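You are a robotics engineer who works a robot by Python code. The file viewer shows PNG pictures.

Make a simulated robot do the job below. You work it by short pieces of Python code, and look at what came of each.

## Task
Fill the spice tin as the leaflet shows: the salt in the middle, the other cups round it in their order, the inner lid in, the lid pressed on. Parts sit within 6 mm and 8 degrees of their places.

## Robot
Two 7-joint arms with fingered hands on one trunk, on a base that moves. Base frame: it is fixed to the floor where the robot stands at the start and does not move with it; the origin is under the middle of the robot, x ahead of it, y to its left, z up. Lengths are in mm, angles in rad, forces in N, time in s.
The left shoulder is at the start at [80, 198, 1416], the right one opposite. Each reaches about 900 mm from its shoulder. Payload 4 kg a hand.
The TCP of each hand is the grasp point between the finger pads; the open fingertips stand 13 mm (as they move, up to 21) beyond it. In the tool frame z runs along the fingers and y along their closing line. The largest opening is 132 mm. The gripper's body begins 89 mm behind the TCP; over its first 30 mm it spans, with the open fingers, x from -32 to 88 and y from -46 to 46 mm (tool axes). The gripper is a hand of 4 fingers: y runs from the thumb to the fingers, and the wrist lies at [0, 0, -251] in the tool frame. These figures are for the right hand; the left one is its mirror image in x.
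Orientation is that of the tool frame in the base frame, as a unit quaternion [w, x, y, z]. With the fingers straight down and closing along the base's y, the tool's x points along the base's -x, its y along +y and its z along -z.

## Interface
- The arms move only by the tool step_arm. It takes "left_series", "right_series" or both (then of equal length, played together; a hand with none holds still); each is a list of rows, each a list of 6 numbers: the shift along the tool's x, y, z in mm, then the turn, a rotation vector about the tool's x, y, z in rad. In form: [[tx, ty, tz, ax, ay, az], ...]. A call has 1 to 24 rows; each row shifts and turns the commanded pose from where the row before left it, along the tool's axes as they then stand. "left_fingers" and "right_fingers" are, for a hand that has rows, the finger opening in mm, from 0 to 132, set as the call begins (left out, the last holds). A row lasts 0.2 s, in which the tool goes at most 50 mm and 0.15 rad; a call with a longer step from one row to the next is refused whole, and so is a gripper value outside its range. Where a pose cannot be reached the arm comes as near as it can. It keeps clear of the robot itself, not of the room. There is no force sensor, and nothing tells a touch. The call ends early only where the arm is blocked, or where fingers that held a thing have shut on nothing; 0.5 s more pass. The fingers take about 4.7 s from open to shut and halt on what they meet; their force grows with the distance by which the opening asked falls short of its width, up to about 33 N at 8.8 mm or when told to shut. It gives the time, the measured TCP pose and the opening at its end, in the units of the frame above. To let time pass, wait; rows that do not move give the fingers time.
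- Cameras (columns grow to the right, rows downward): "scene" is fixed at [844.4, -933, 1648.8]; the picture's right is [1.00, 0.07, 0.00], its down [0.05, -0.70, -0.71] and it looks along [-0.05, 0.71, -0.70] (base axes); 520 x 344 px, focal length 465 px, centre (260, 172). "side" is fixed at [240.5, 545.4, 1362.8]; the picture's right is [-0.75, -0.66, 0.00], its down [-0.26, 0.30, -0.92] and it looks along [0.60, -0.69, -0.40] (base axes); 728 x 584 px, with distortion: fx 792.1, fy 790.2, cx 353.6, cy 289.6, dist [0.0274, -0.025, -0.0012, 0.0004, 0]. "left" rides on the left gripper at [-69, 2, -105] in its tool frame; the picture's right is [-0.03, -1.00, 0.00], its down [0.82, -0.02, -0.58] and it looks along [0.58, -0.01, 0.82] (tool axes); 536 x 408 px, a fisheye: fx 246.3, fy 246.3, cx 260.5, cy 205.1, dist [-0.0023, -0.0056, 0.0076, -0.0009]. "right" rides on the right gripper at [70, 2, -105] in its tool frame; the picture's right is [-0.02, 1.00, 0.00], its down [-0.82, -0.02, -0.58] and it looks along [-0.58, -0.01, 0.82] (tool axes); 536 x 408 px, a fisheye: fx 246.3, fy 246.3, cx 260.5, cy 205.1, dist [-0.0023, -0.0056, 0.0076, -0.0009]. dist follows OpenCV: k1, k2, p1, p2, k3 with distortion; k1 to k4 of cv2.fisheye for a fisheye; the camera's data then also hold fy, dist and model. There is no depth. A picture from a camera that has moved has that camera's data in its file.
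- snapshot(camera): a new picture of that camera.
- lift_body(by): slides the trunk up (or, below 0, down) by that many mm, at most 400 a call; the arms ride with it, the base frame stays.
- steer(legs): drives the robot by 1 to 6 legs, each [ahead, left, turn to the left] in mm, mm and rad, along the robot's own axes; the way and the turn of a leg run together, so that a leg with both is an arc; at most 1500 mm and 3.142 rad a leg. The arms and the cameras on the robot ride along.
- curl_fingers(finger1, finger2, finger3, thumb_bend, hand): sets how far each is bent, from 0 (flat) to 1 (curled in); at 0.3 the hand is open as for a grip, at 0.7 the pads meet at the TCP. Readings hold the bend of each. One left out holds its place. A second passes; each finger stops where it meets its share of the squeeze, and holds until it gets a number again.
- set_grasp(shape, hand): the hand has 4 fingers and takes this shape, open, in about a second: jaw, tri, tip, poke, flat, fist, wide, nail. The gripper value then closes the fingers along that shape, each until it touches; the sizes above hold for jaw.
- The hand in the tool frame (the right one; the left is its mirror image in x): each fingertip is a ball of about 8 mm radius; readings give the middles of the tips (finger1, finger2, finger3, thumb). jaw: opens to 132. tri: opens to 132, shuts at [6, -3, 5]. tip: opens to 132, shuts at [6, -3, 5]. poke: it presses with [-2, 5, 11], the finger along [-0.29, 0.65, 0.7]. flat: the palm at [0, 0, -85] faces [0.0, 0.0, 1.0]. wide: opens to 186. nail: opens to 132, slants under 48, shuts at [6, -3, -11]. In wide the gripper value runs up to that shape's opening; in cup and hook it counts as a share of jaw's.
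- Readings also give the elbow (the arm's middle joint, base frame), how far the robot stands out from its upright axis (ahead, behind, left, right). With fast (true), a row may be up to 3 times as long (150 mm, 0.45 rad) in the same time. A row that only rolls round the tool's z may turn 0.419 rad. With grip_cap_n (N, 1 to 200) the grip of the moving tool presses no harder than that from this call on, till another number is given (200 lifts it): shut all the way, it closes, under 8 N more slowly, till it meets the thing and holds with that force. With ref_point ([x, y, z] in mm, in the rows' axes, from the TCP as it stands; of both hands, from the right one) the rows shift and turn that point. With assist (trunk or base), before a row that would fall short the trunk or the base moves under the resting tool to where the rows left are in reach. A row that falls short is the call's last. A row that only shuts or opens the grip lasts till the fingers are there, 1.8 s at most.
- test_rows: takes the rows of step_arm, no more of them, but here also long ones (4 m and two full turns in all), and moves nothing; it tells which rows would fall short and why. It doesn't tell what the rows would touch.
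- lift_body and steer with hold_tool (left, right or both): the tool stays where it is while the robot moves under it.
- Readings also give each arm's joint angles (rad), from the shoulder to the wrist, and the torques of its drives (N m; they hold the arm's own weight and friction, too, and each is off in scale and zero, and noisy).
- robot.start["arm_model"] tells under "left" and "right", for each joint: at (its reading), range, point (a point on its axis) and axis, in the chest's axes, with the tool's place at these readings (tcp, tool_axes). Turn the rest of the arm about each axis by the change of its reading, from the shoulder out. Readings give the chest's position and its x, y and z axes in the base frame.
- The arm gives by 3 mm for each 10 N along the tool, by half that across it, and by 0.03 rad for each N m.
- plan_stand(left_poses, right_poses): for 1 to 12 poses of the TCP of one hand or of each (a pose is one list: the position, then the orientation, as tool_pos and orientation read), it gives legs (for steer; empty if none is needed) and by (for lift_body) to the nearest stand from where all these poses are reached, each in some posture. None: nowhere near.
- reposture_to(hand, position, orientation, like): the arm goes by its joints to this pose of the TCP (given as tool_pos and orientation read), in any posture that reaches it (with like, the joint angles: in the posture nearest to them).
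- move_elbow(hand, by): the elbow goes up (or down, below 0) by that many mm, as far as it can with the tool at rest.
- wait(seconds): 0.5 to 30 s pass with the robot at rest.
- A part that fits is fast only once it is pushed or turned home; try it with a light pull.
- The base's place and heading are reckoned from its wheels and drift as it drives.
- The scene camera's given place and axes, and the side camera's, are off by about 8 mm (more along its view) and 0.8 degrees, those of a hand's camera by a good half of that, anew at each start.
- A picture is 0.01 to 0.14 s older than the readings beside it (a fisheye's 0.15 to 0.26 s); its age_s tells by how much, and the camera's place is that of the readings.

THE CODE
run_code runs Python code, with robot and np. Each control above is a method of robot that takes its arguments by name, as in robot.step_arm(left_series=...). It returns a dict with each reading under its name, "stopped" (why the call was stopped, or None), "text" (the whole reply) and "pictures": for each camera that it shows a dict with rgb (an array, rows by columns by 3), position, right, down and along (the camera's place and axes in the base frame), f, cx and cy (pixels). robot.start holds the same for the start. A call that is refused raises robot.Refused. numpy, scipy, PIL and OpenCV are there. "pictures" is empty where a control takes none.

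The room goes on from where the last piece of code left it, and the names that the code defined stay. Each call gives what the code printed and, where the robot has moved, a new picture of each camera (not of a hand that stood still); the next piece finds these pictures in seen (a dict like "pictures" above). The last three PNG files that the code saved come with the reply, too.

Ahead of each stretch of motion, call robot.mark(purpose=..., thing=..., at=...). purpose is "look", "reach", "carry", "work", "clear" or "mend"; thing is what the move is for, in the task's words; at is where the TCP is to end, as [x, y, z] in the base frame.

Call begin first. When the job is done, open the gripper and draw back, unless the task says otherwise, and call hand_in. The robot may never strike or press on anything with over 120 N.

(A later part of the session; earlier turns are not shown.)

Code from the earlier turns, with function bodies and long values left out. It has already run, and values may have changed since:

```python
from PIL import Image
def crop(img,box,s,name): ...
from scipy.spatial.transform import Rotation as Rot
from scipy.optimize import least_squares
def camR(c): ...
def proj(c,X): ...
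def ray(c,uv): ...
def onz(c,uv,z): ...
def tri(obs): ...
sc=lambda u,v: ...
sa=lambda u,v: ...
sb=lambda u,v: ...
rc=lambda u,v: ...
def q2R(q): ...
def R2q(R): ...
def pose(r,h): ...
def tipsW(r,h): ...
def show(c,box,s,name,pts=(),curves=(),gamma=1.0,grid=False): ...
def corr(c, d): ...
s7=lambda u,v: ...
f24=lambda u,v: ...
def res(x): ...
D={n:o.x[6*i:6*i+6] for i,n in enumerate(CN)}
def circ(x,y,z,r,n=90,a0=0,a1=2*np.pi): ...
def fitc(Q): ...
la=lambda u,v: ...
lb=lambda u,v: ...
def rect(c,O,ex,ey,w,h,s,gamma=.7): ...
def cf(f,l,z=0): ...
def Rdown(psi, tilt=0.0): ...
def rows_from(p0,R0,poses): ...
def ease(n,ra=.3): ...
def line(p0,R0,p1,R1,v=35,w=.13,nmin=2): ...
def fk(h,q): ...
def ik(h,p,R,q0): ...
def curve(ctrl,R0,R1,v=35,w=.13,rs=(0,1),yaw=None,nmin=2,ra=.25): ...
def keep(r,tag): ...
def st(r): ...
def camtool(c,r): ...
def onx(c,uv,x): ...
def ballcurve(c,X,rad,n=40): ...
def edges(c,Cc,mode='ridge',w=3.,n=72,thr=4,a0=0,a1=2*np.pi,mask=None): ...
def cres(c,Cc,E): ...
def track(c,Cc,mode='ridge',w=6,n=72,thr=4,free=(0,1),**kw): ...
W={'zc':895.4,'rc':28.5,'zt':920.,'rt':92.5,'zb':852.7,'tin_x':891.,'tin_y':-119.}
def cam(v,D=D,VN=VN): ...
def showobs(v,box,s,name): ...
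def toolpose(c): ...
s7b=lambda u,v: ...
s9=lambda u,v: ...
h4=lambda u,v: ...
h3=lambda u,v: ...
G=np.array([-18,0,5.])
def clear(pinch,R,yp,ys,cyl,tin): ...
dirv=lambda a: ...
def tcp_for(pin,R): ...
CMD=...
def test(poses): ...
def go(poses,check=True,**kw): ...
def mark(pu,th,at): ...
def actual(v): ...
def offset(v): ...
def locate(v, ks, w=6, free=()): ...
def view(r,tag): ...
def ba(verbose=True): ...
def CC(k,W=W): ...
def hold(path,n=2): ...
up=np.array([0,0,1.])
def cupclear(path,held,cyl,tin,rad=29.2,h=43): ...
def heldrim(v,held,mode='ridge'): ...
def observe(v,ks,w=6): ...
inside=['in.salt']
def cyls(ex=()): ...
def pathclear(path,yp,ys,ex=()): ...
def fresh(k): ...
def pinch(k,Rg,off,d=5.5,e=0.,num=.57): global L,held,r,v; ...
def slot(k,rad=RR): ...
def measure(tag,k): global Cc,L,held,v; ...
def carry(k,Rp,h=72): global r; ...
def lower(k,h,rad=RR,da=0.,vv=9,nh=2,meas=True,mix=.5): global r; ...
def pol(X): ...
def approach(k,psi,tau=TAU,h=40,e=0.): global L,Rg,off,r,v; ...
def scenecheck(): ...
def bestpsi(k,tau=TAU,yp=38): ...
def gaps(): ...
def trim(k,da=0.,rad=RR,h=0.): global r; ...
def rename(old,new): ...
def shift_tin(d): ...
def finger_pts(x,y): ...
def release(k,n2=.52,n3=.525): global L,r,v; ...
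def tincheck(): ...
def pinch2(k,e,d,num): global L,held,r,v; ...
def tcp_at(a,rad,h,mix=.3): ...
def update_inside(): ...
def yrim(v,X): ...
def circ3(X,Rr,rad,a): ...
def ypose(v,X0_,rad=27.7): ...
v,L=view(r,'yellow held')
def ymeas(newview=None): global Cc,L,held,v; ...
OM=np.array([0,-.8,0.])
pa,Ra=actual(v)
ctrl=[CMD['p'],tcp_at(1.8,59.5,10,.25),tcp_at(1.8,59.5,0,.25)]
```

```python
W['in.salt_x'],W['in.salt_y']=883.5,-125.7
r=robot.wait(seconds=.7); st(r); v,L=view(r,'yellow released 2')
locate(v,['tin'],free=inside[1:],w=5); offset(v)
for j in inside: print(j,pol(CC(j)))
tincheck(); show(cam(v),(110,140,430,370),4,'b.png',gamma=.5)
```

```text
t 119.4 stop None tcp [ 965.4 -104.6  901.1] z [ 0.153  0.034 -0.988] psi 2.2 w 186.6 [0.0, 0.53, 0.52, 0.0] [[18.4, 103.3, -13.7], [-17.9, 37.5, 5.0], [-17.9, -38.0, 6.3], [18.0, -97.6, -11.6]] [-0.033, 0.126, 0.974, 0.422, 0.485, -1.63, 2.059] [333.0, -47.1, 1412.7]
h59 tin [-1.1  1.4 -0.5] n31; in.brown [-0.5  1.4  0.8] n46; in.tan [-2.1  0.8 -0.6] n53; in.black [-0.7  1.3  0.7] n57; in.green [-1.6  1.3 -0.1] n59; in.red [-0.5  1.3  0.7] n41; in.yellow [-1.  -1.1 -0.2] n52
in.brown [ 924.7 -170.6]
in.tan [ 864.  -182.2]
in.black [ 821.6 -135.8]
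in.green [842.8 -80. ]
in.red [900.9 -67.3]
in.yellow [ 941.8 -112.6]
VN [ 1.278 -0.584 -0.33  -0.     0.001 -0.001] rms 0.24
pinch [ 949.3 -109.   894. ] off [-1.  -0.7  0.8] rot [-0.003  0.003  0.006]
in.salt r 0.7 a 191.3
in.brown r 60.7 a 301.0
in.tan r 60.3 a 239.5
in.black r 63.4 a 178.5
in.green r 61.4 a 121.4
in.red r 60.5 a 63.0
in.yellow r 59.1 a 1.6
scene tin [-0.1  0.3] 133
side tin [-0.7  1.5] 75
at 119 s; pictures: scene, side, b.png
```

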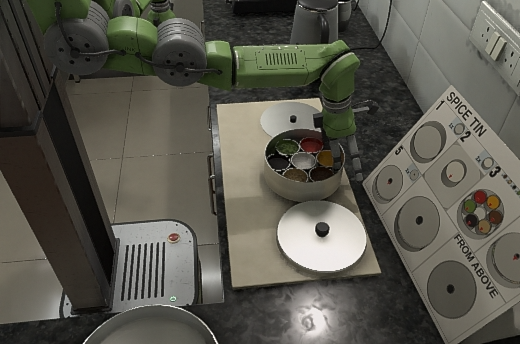

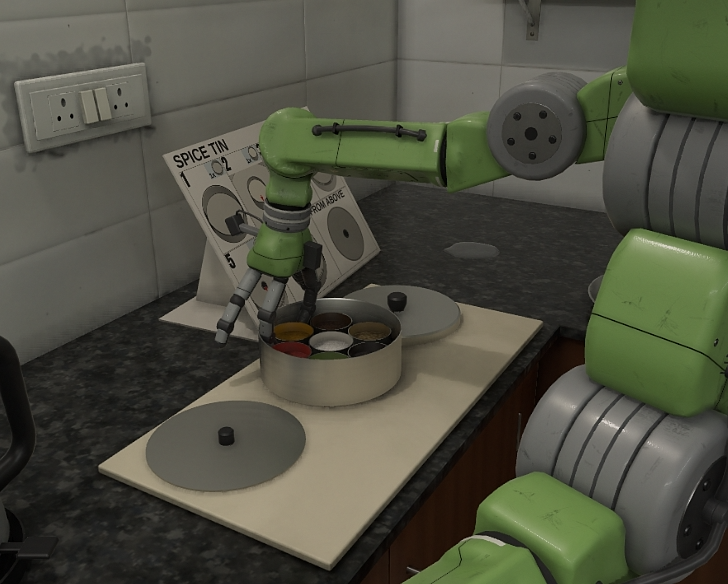

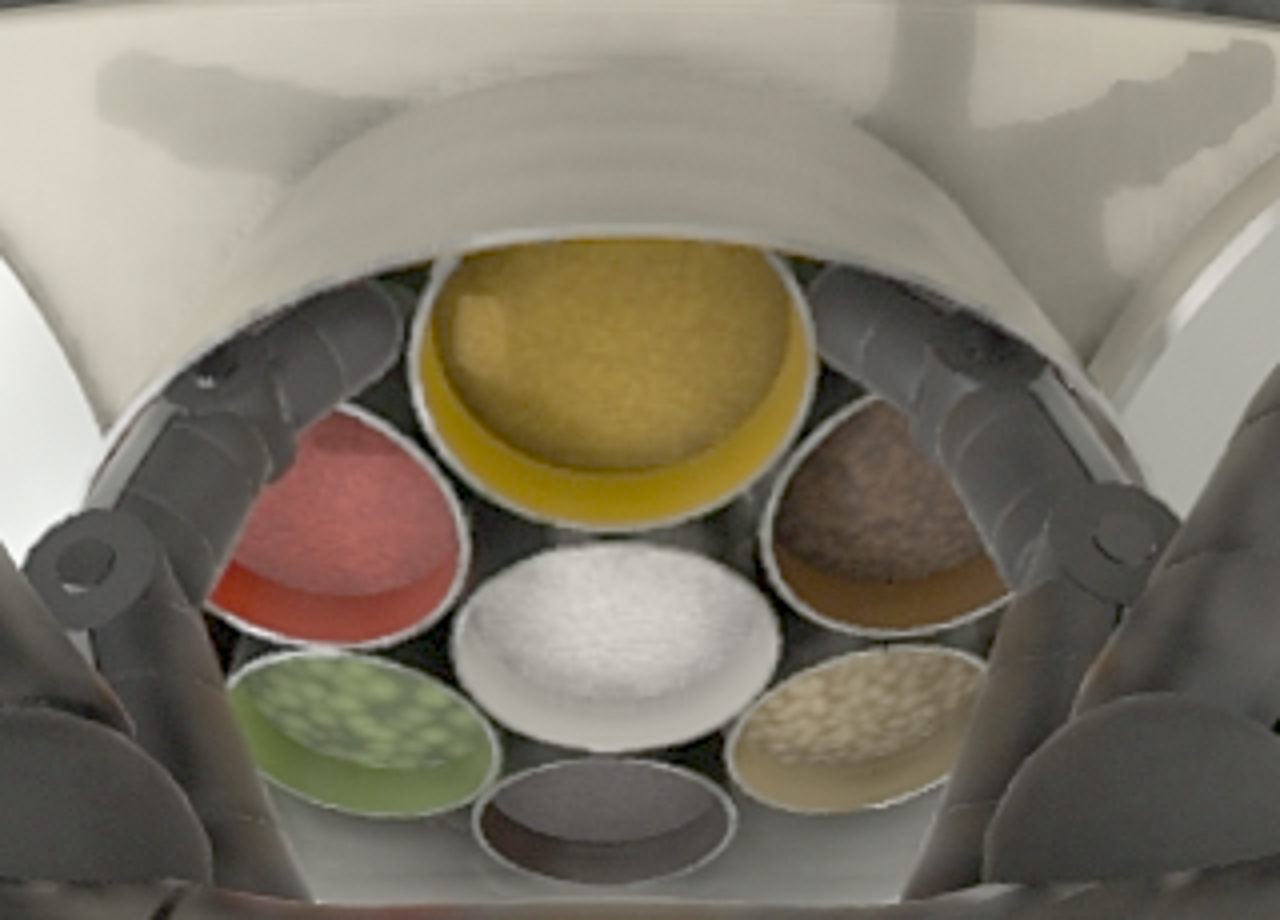

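```python
def multifit(views,C0,mode='any',w=4,n=120,free=(0,1,2,3),thr=6):
    C0=np.array(C0,float); free=list(free)
    for ww in (w,2,1.5):
        Es=[(c,edges(c,C0,mode,ww,n,thr)) for c in views]
        def f(x):
            c_=C0.copy(); c_[free]=x; return np.concatenate([cres(c,c_,E) for c,E in Es])
        o=least_squares(f,C0[free],loss='cauchy',f_scale=.4); C0[free]=o.x
    return C0.round(2),[(int((abs(cres(c,C0,E))<.7).sum())) for c,E in Es]
IL,nn_=multifit([cam(k) for k in('h16','h36','h37','h43','h44','h45','side','scene')],[860,73,854.5,89.7]); print('inner',IL,nn_)
OL,nn_=multifit([cam(k) for k in('h12','h13','h19','h20','h21','h0','side','scene')],[926,-314,868,94]); print('outer',OL,nn_)
def sheet(items,name,s=9,hw=22):
    ims=[]
    for c,X,cv in items:
        u=proj(c,X)[0].round().astype(int); show(c,(u[0]-hw,u[1]-hw,u[0]+hw,u[1]+hw),s,'/tmp/t.bmp',curves=cv,gamma=.5); ims.append(np.asarray(Image.open('/tmp/t.bmp')))
    k=(len(ims)+1)//2; Image.fromarray(np.vstack([np.hstack(ims[:k]),np.hstack(ims[k:])])).save(name)
ki=[circ(IL[0],IL[1],870.5,8.5,20),circ(IL[0],IL[1],IL[2],8.5,20)]; ko=[circ(OL[0],OL[1],889.5,13,20),circ(OL[0],OL[1],869,10,20)]
sheet([(cam(k),[IL[0],IL[1],862],ki) for k in('h43','h45','side')]+[(cam(k),[OL[0],OL[1],880],ko) for k in('h19','h21','side')],'a.png',hw=24)
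show(cam('side'),(330,270,480,360),9,'b.png',curves=[circ(*OL,120),circ(OL[0],OL[1],W['zb'],OL[3],120)],gamma=.6)
```

```text
inner [856.19  74.92 856.59  88.99] [42, 86, 84, 63, 66, 87, 45, 61]
outer [ 926.03 -313.84  868.43   93.14] [52, 46, 94, 100, 77, 71, 71, 101]
at 119 s; pictures: a.png, b.png
```

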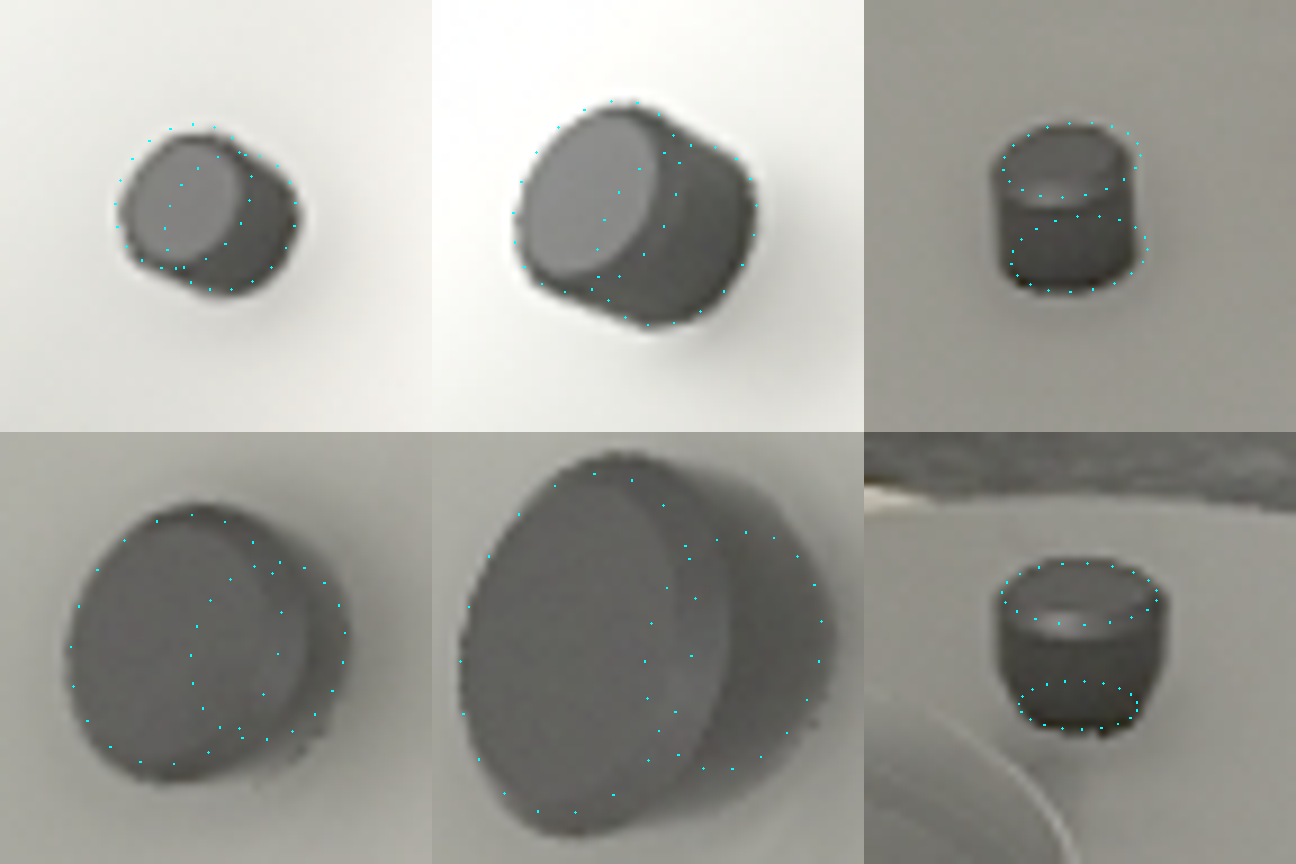

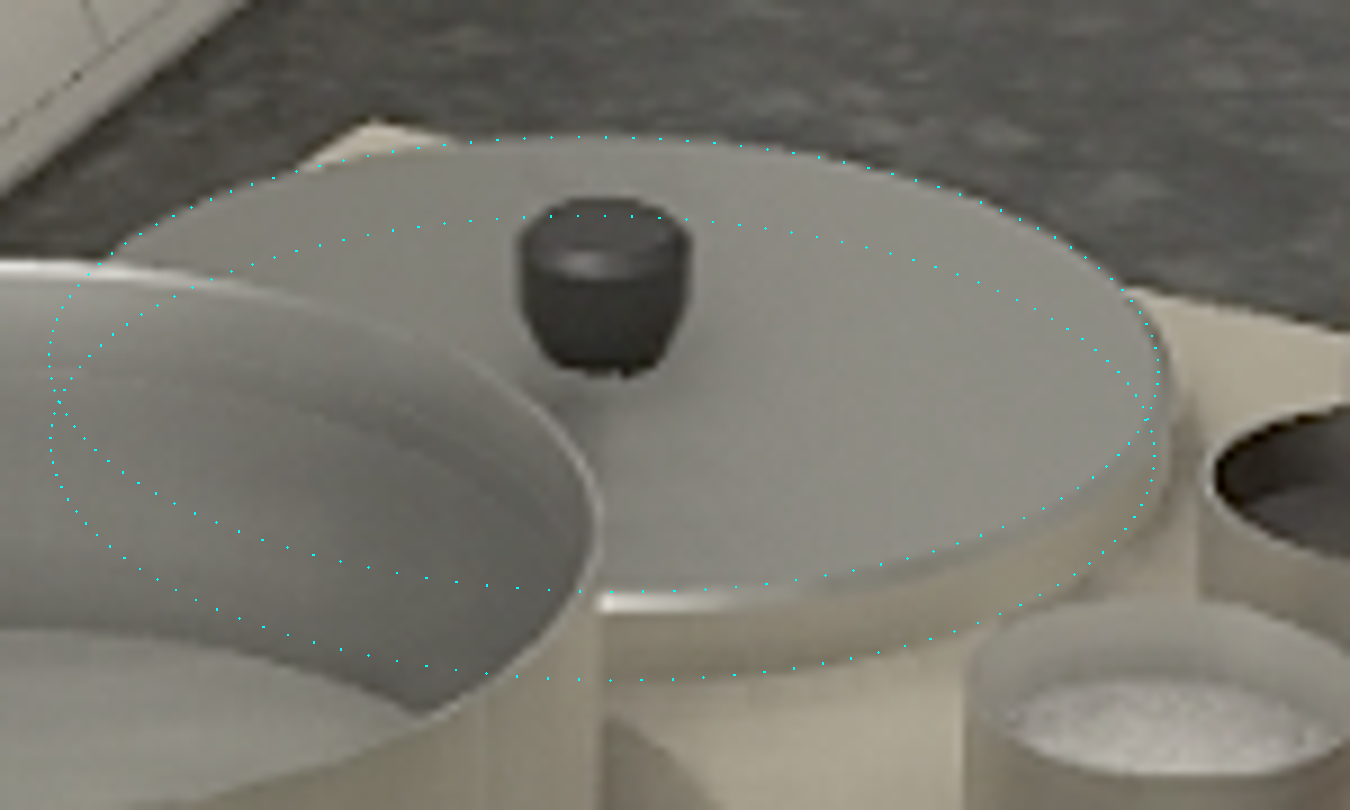

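```python
IL=np.array([856.4,75.1,855.8,89.3])
Rg=Rdown(1.8,8); pg=tcp_for([IL[0],IL[1],865.5],Rg)-OM; p0=CMD['p']
path=[(p0+6*up,CMD['R'])]+curve([p0+10*up,p0+50*up,p0+(pg-p0)*[.15,.15,0]+70*up,pg+(p0-pg)*[.1,.1,0]+100*up,pg+70*up,pg+22*up],CMD['R'],Rg,v=36,rs=(.12,.8),ra=.2)
print(pathclear(path,38,102),pathclear([(pg,Rg)],38,102))
```

```text
[-0.1, 4.0, 20.7, 32.8, 44.4, 37.4, 39.7, 53.7, 31.4, 11.7, 11.5] [11.5]
at 119 s; pictures: none, as the robot has not moved
```

```python
mark('reach','the inner lid',pg); r=go(hold(path)); v,L=view(r,'hover inner')
def lidfit(v,C0,w=5,free=(0,1,2)):
    c2,nn_=multifit([cam(v)],C0,w=w,free=free,n=160); return c2,nn_
c2,nn_=lidfit(v,IL); pa,Ra=actual(v); print(c2,nn_,'pinch-lid',pa+Ra@G-c2[:3]); offset(v)
show(cam(v),(60,40,470,370),3,'a.png',curves=[circ(*c2,120),circ(c2[0],c2[1],c2[2]+14.7,8.5,20),circ(c2[0],c2[1],c2[2],8.5,20)],gamma=.7)
c=corr(L['pics']['scene'],D['scene']); t2,E=track(c,CC('tin'),w=3,n=180); print(t2)
for j in inside:
    c3,E=track(c,CC(j),w=2.5); print(j,pol(c3-t2+CC('tin')),len(E[0]))
show(c,(255,115,355,210),9,'b.png',gamma=.7)
```

```text
13 rows; meas-cmd [-1.1 -1.5 -1.1] [ 0.    -0.001  0.003]
t 122.3 stop None tcp [872.   78.2 893.9] z [ 0.137  0.032 -0.99 ] psi 2.0 w 186.6 [0.0, 0.52, 0.52, 0.0] [[18.4, 103.3, -13.7], [-17.3, 37.8, 5.1], [-18.4, -36.6, 6.0], [18.0, -97.6, -11.6]] [-0.45, 0.113, 1.011, 0.367, 0.431, -1.627, 2.489] [333.9, -45.8, 1411.4]
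[856.16  75.92 856.74  89.3 ] [136] pinch-lid [-0.423 -1.084 29.709]
pinch [855.7  74.8 886.4] off [-0.7 -1.1 -1.1] rot [0.    0.001 0.003]
[ 884.4   -125.663  919.808   92.253]
in.salt r 1.2 a 126.4 64
in.brown r 61.5 a 301.5 42
in.tan r 60.3 a 240.3 38
in.black r 61.1 a 177.8 48
in.green r 59.8 a 120.4 68
in.red r 59.5 a 62.3 60
in.yellow r 59.4 a 1.0 70
at 122 s; pictures: scene, right, side, a.png, b.png
```

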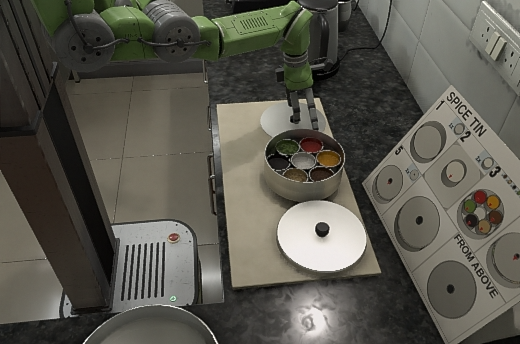

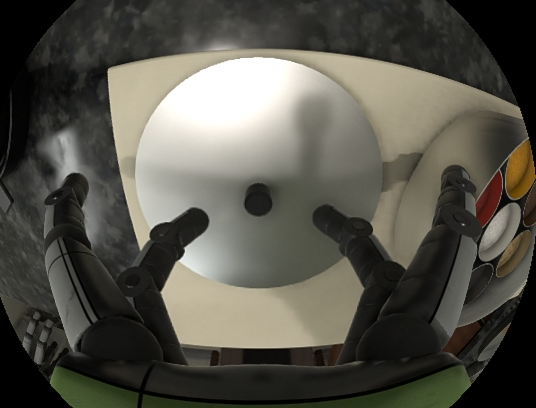

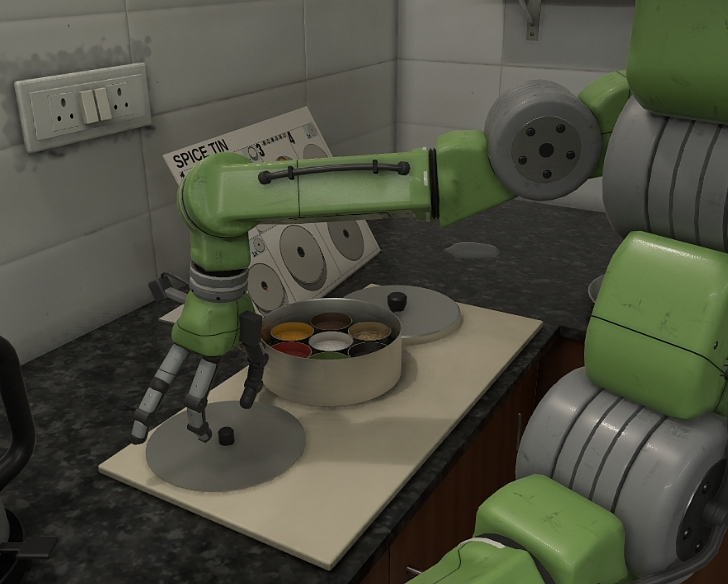

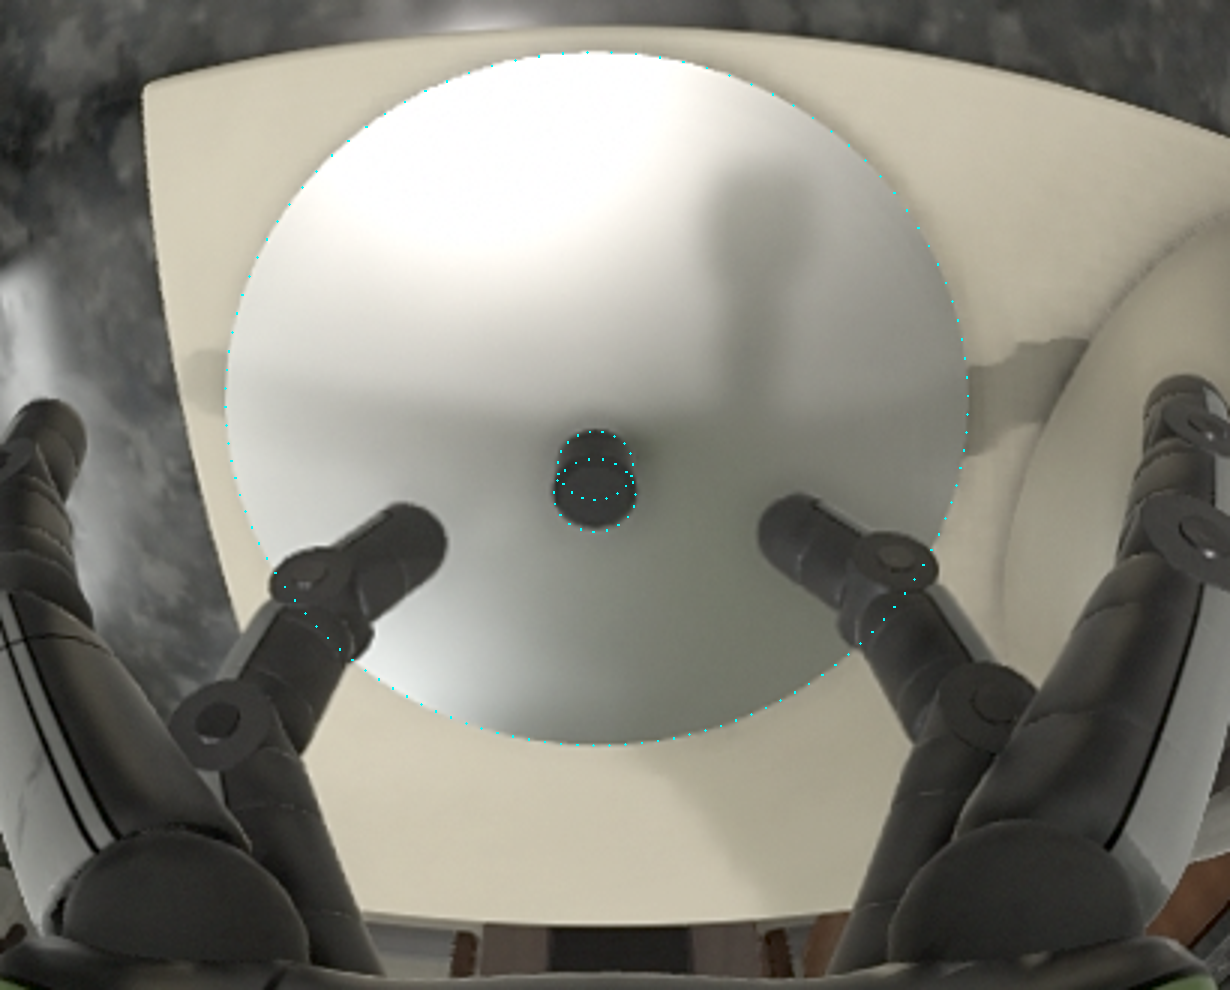

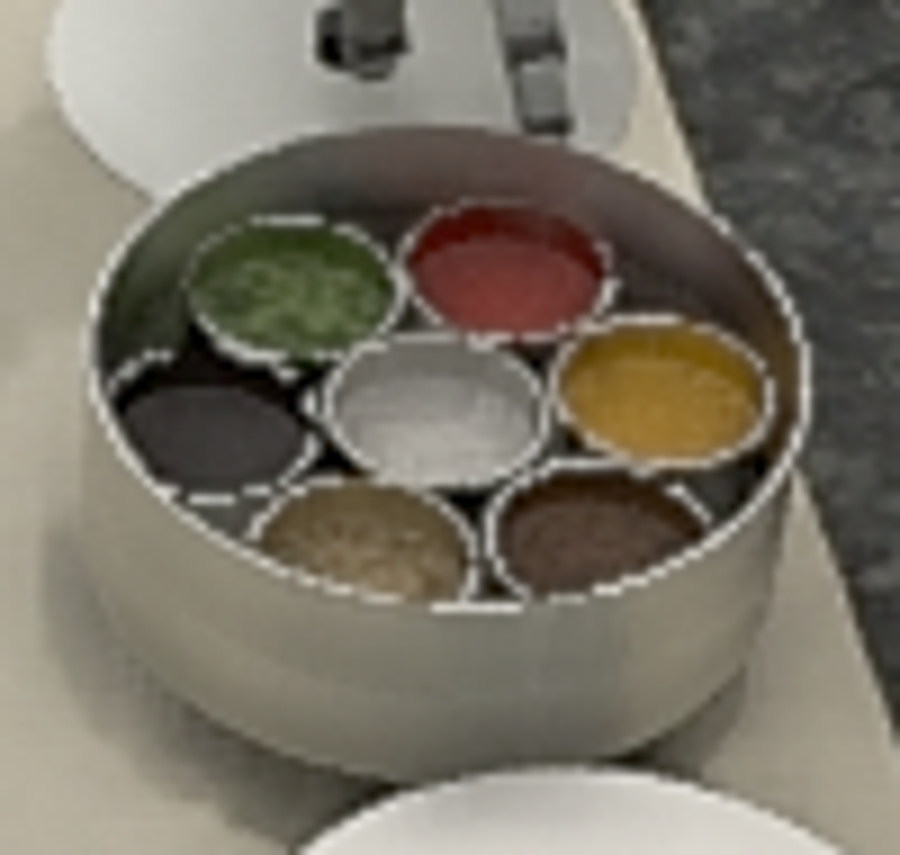

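```python
pg=CMD['p']+(c2[:3]+9.6*up-(pa+Ra@G))*[.7,.7,1]-.3*up; mark('reach','the inner lid',pg)
r=go(hold(curve([CMD['p'],pg+8*up,pg],CMD['R'],CMD['R'],v=10))); v,L=view(r,'at inner')
c2,nn_=lidfit(v,IL); pa,Ra=actual(v); g=pa+Ra@G-c2[:3]; print(c2,nn_,'e',g@dirv(2),'lat',g@dirv(92),'h',g[2])
assert abs(g@dirv(2))<1.5 and 8<g[2]<11.5
r=robot.curl_fingers(finger2=.68,finger3=.68,hand='right'); st(r)
v,L=view(r,'inner pinched'); show(cam(v),(160,150,370,300),6,'a.png',gamma=.6)
show(corr(L['pics']['side'],D['side']),(170,390,290,480),8,'b.png',gamma=.6)
```

```text
5 rows; meas-cmd [-1.8  0.1  1.4] [ 0.002 -0.001  0.005]
t 123.4 stop None tcp [871.6  80.5 875.9] z [ 0.137  0.034 -0.99 ] psi 2.1 w 186.6 [0.0, 0.52, 0.52, 0.0] [[18.4, 103.3, -13.7], [-17.3, 37.8, 5.1], [-18.4, -36.6, 6.0], [18.0, -97.6, -11.6]] [-0.454, 0.152, 0.939, 0.351, 0.405, -1.566, 2.47] [334.0, -45.9, 1411.4]
[856.05  76.33 856.94  89.3 ] [140] e 0.7760175136632533 lat 1.2115512177816579 h 11.182988036195411
t 124.7 stop None tcp [871.6  80.1 875.9] z [ 0.137  0.034 -0.99 ] psi 2.1 w 186.6 [0.0, 0.66, 0.66, 0.0] [[18.4, 103.3, -13.7], [-18.3, 14.9, 6.6], [-18.2, -15.0, 5.7], [18.0, -97.6, -11.6]] [-0.454, 0.152, 0.939, 0.353, 0.405, -1.566, 2.47] [333.8, -46.2, 1411.5]
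at 125 s; pictures: scene, right, side, a.png, b.png
```

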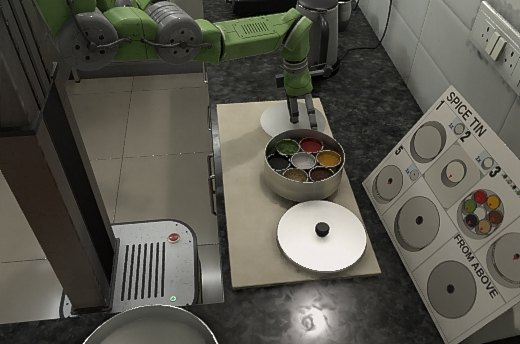

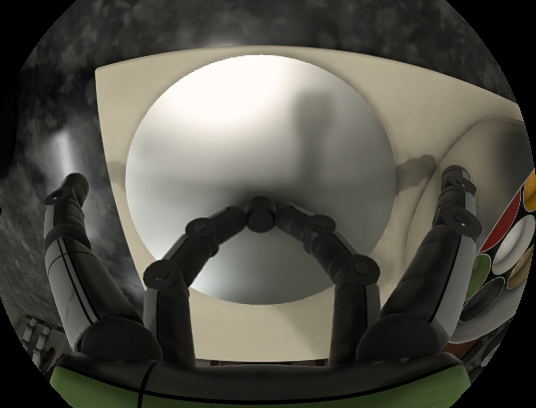

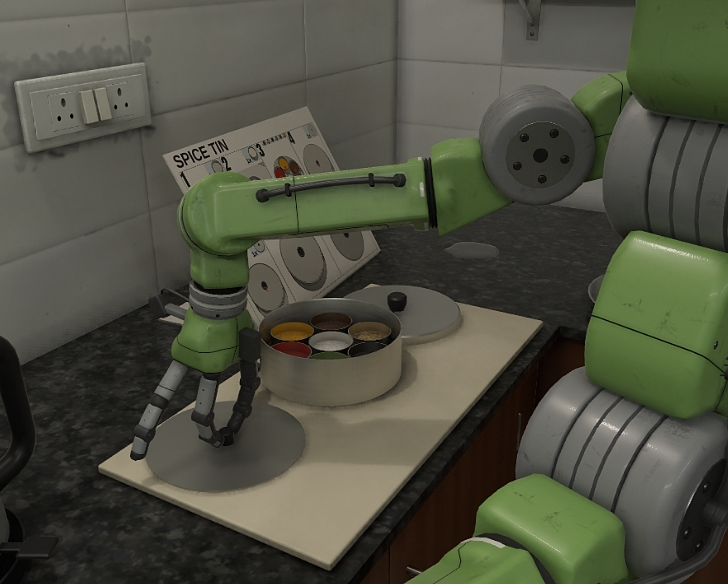

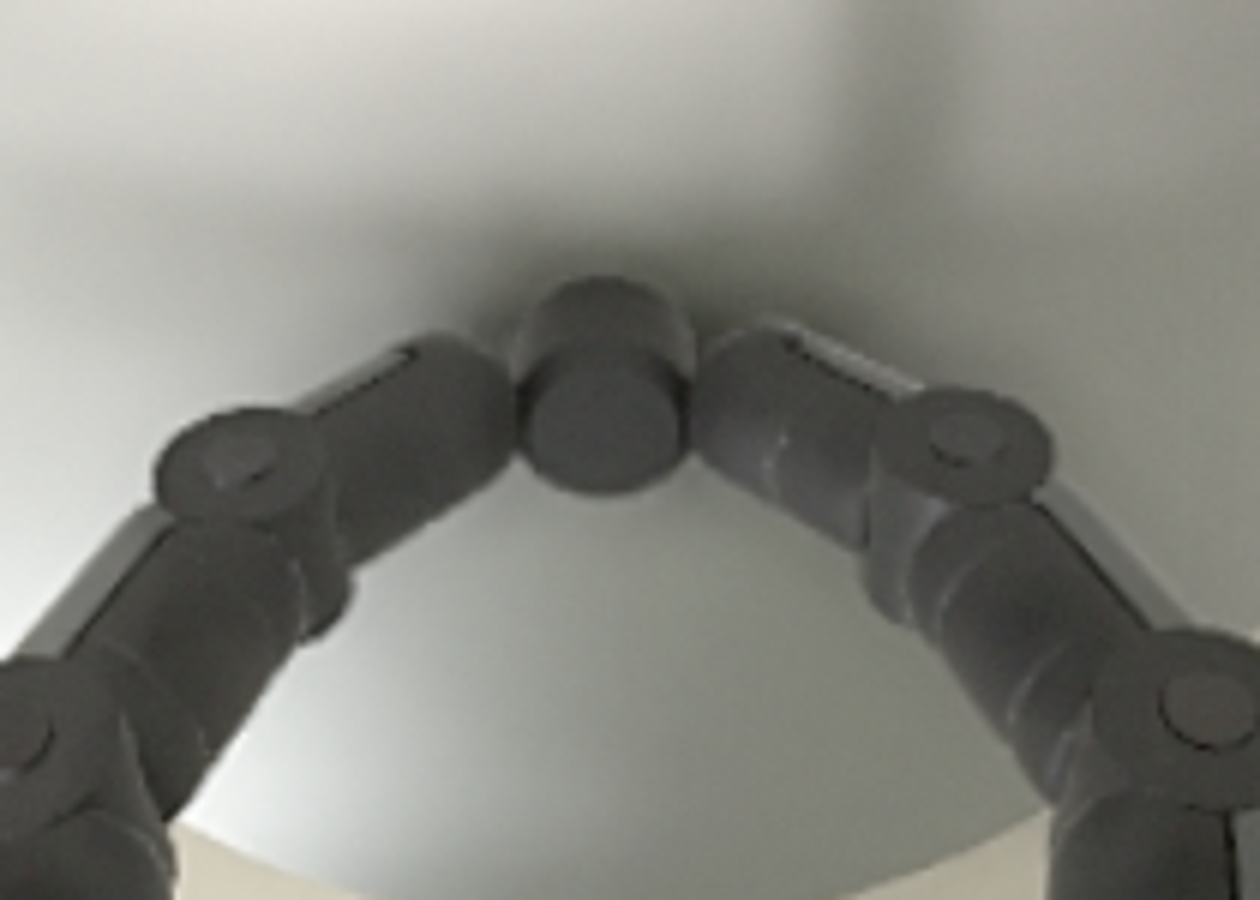

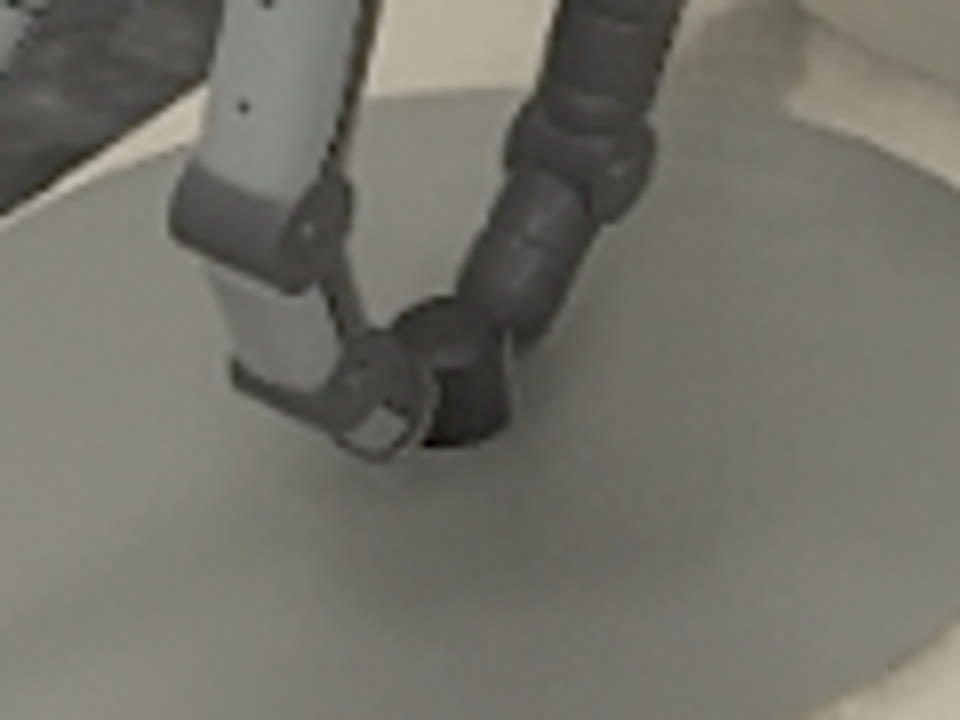

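```python
r=robot.wait(seconds=.5); st(r)
tp=np.array(r['right_fingertips']); print(tp[1,1]-tp[2,1]); assert tp[1,1]-tp[2,1]<29.2
def lidpose(v,X0_,rad,w=7,c=None,nz0=None):
    c=c or cam(v); x=np.r_[X0_,0,0]
    an,uv,nn=edges(c,np.r_[X0_,rad],'any',w=w,n=200,thr=6); d=ray(c,uv)
    def f(x):
        nz=Rot.from_rotvec([x[3],x[4],0]).apply([0,0,1]); t=((x[:3]-c['position'])@nz)/(d@nz)
        return np.linalg.norm(c['position']+d*t[:,None]-x[:3],axis=1)-rad
    for fs in (2,.7,.3): o=least_squares(f,x,loss='cauchy',f_scale=fs,x_scale=[1,1,1,.01,.01]); x=o.x
    nz=Rot.from_rotvec([x[3],x[4],0]).apply([0,0,1]); pa,Ra=actual(v); nt=Ra.T@nz
    print(v,'lid',x[:3].round(1),'in tool',(Ra.T@(x[:3]-pa)).round(1),'tilt %.1f side %.1f'%(np.degrees(np.arctan2(nt[0],-nt[2])),np.degrees(nt[1])),'n',(abs(o.fun)<.5).sum(),'world n',nz)
    return x[:3],nz
def ring(X,nz,rad,n=120):
    a=np.linspace(0,2*np.pi,n); e1=np.cross([0,1,0],nz); e1/=np.linalg.norm(e1); e2=np.cross(nz,e1); return X+rad*(np.cos(a)[:,None]*e1+np.sin(a)[:,None]*e2)
X,nz=lidpose(v,c2[:3],89.3); pa,Ra=actual(v); held=Ra.T@(X-pa)
mark('carry','the inner lid',np.r_[CC('tin')[:2],901.5]-Ra@held); r=go(hold([(CMD['p']+4*up,CMD['R']),(CMD['p']+10*up,CMD['R'])],2))
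v,L=view(r,'inner lifted'); pa,Ra=actual(v); X,nz=lidpose(v,pa+Ra@held,89.3)
show(cam(v),(60,40,470,370),3,'a.png',curves=[ring(X,nz,89.3)],gamma=.7)
```

```text
t 125.2 stop None tcp [871.6  80.3 875.6] z [ 0.137  0.034 -0.99 ] psi 2.1 w 186.6 [0.0, 0.66, 0.66, 0.0] [[18.4, 103.3, -13.7], [-18.0, 13.9, 6.2], [-17.5, -14.5, 5.7], [18.0, -97.6, -11.6]] [-0.454, 0.152, 0.939, 0.351, 0.405, -1.564, 2.468] [333.9, -46.0, 1411.4]
28.4
h62 lid [856.3  76.7 856.6] in tool [-19.9   0.6  16.4] tilt 8.0 side -0.0 n 167 world n [ 0.001 -0.002  1.   ]
4 rows; meas-cmd [-1.7 -0.3  0.2] [ 0.002 -0.001  0.003]
t 126.0 stop None tcp [871.7  80.1 884.7] z [ 0.137  0.034 -0.99 ] psi 1.9 w 186.6 [0.0, 0.66, 0.66, 0.0] [[18.4, 103.3, -13.7], [-18.0, 13.9, 6.2], [-17.5, -14.5, 5.7], [18.0, -97.6, -11.6]] [-0.456, 0.136, 0.974, 0.356, 0.417, -1.593, 2.482] [334.0, -45.9, 1411.4]
h63 lid [856.   78.5 866. ] in tool [-19.9   0.6  16. ] tilt 7.8 side 0.0 n 137 world n [-0.001 -0.003  1.   ]
at 126 s; pictures: scene, right, side, a.png
```

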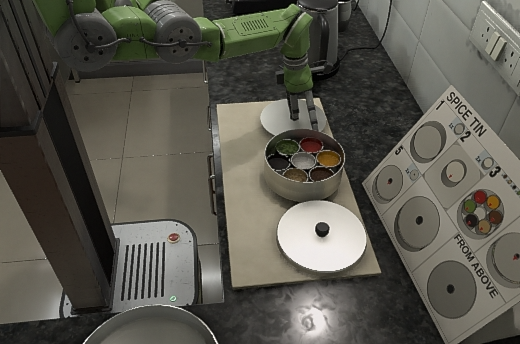

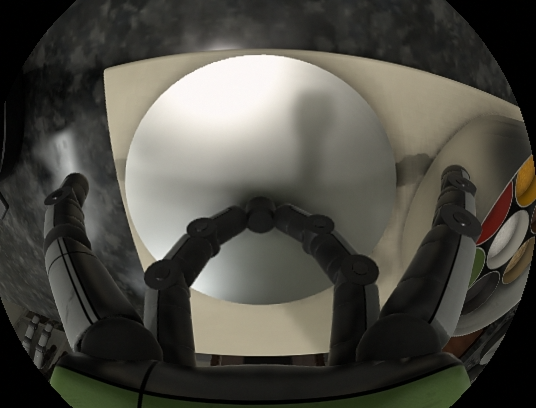

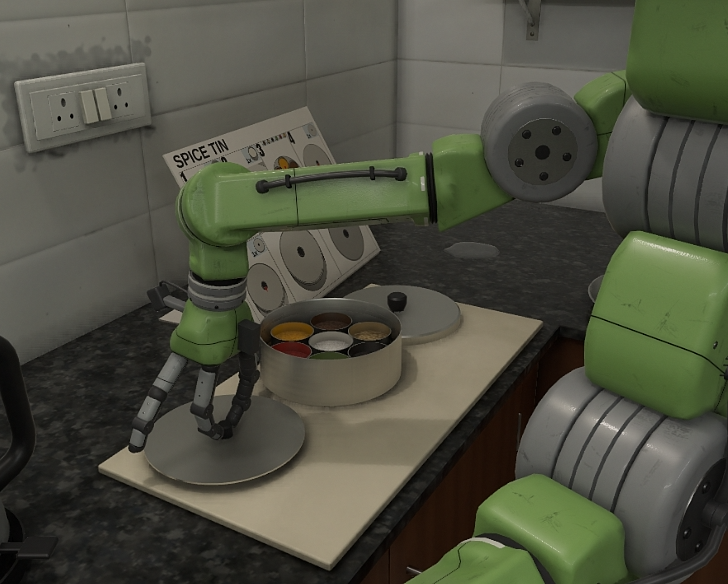

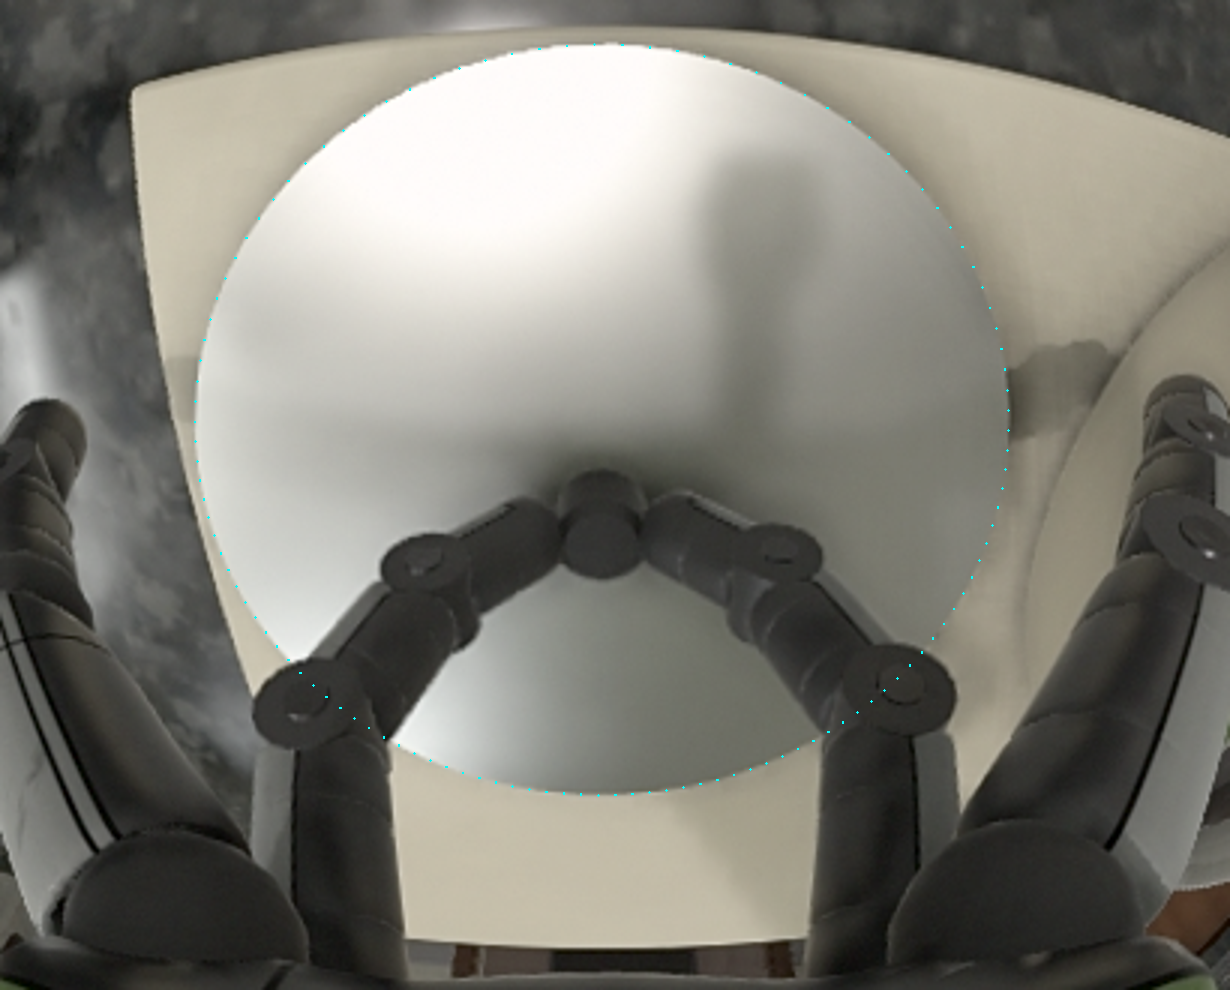

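```python
held=Ra.T@(X-pa); OM=np.array([-.7,-.6,.2])
pp=np.r_[CC('tin')[:2],929.]-CMD['R']@held-OM; p0=CMD['p']; zc_=pp[2]+22
ctrl=[p0,np.r_[p0[:2],zc_-22],np.r_[p0[:2]+.04*(pp-p0)[:2],zc_+3],np.r_[pp[:2]+.15*(p0-pp)[:2],zc_],pp+14*up,pp]
path=curve(ctrl,CMD['R'],CMD['R'],v=24)
def lidclear(path,rad,th):
    o=[]
    for p,R in path:
        Y=p+R@held; o.append(round(float(np.hypot(max(np.linalg.norm(Y[:2]-CC('tin')[:2])-93-rad,0),max(Y[2]-th-W['zt'],0))),1))
    return o
a=lidclear(path,89.5,3); print(a); assert min(a)>5
mark('carry','the inner lid',pp-27.5*up); r=go(hold(path)); v,L=view(r,'inner over tin'); pa,Ra=actual(v); X,nz=lidpose(v,pa+Ra@held,89.3,w=2.5); print(CC('tin')); offset(v)
show(cam(v),(100,35,420,330),4,'a.png',curves=[ring(X,nz,89.3,60),circ(*CC('tin'),60)],gamma=.7)
show(corr(L['pics']['side'],D['side']),(245,270,415,400),7,'b.png',curves=[ring(X,nz,89.3,60),circ(*CC('tin'),60)],gamma=.6)
show(corr(L['pics']['scene'],D['scene']),(255,115,355,210),10,'c.png',curves=[ring(X,nz,89.3,60),circ(*CC('tin'),60)],gamma=.7)
```

```text
[20.9, 20.8, 20.3, 19.6, 25.8, 28.2, 29.5, 29.6, 29.2, 28.5, 27.6, 25.9, 21.4, 10.8, 6.0]
17 rows; meas-cmd [0.9 0.2 1.8] [ 0.002 -0.001  0.003]
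t 129.5 stop None tcp [ 902.7 -120.2  949.2] z [ 0.137  0.034 -0.99 ] psi 1.9 w 186.6 [0.0, 0.66, 0.66, 0.0] [[18.4, 103.3, -13.7], [-18.0, 13.9, 6.2], [-17.5, -14.5, 5.7], [18.0, -97.6, -11.6]] [-0.026, -0.26, 1.326, 0.618, 0.599, -1.869, 2.166] [333.1, -47.4, 1411.5]
h64 lid [ 884.9 -123.   929.6] in tool [-19.7   0.2  16.2] tilt 8.3 side -0.3 n 121 world n [0.004 0.002 1.   ]
[ 884.179 -125.422  919.808   92.253]
pinch [ 885.  -122.8  940.9] off [-0.2  1.4  0.9] rot [ 0.004 -0.001  0.003]
at 130 s; pictures: scene, right, side, a.png, b.png, c.png
```

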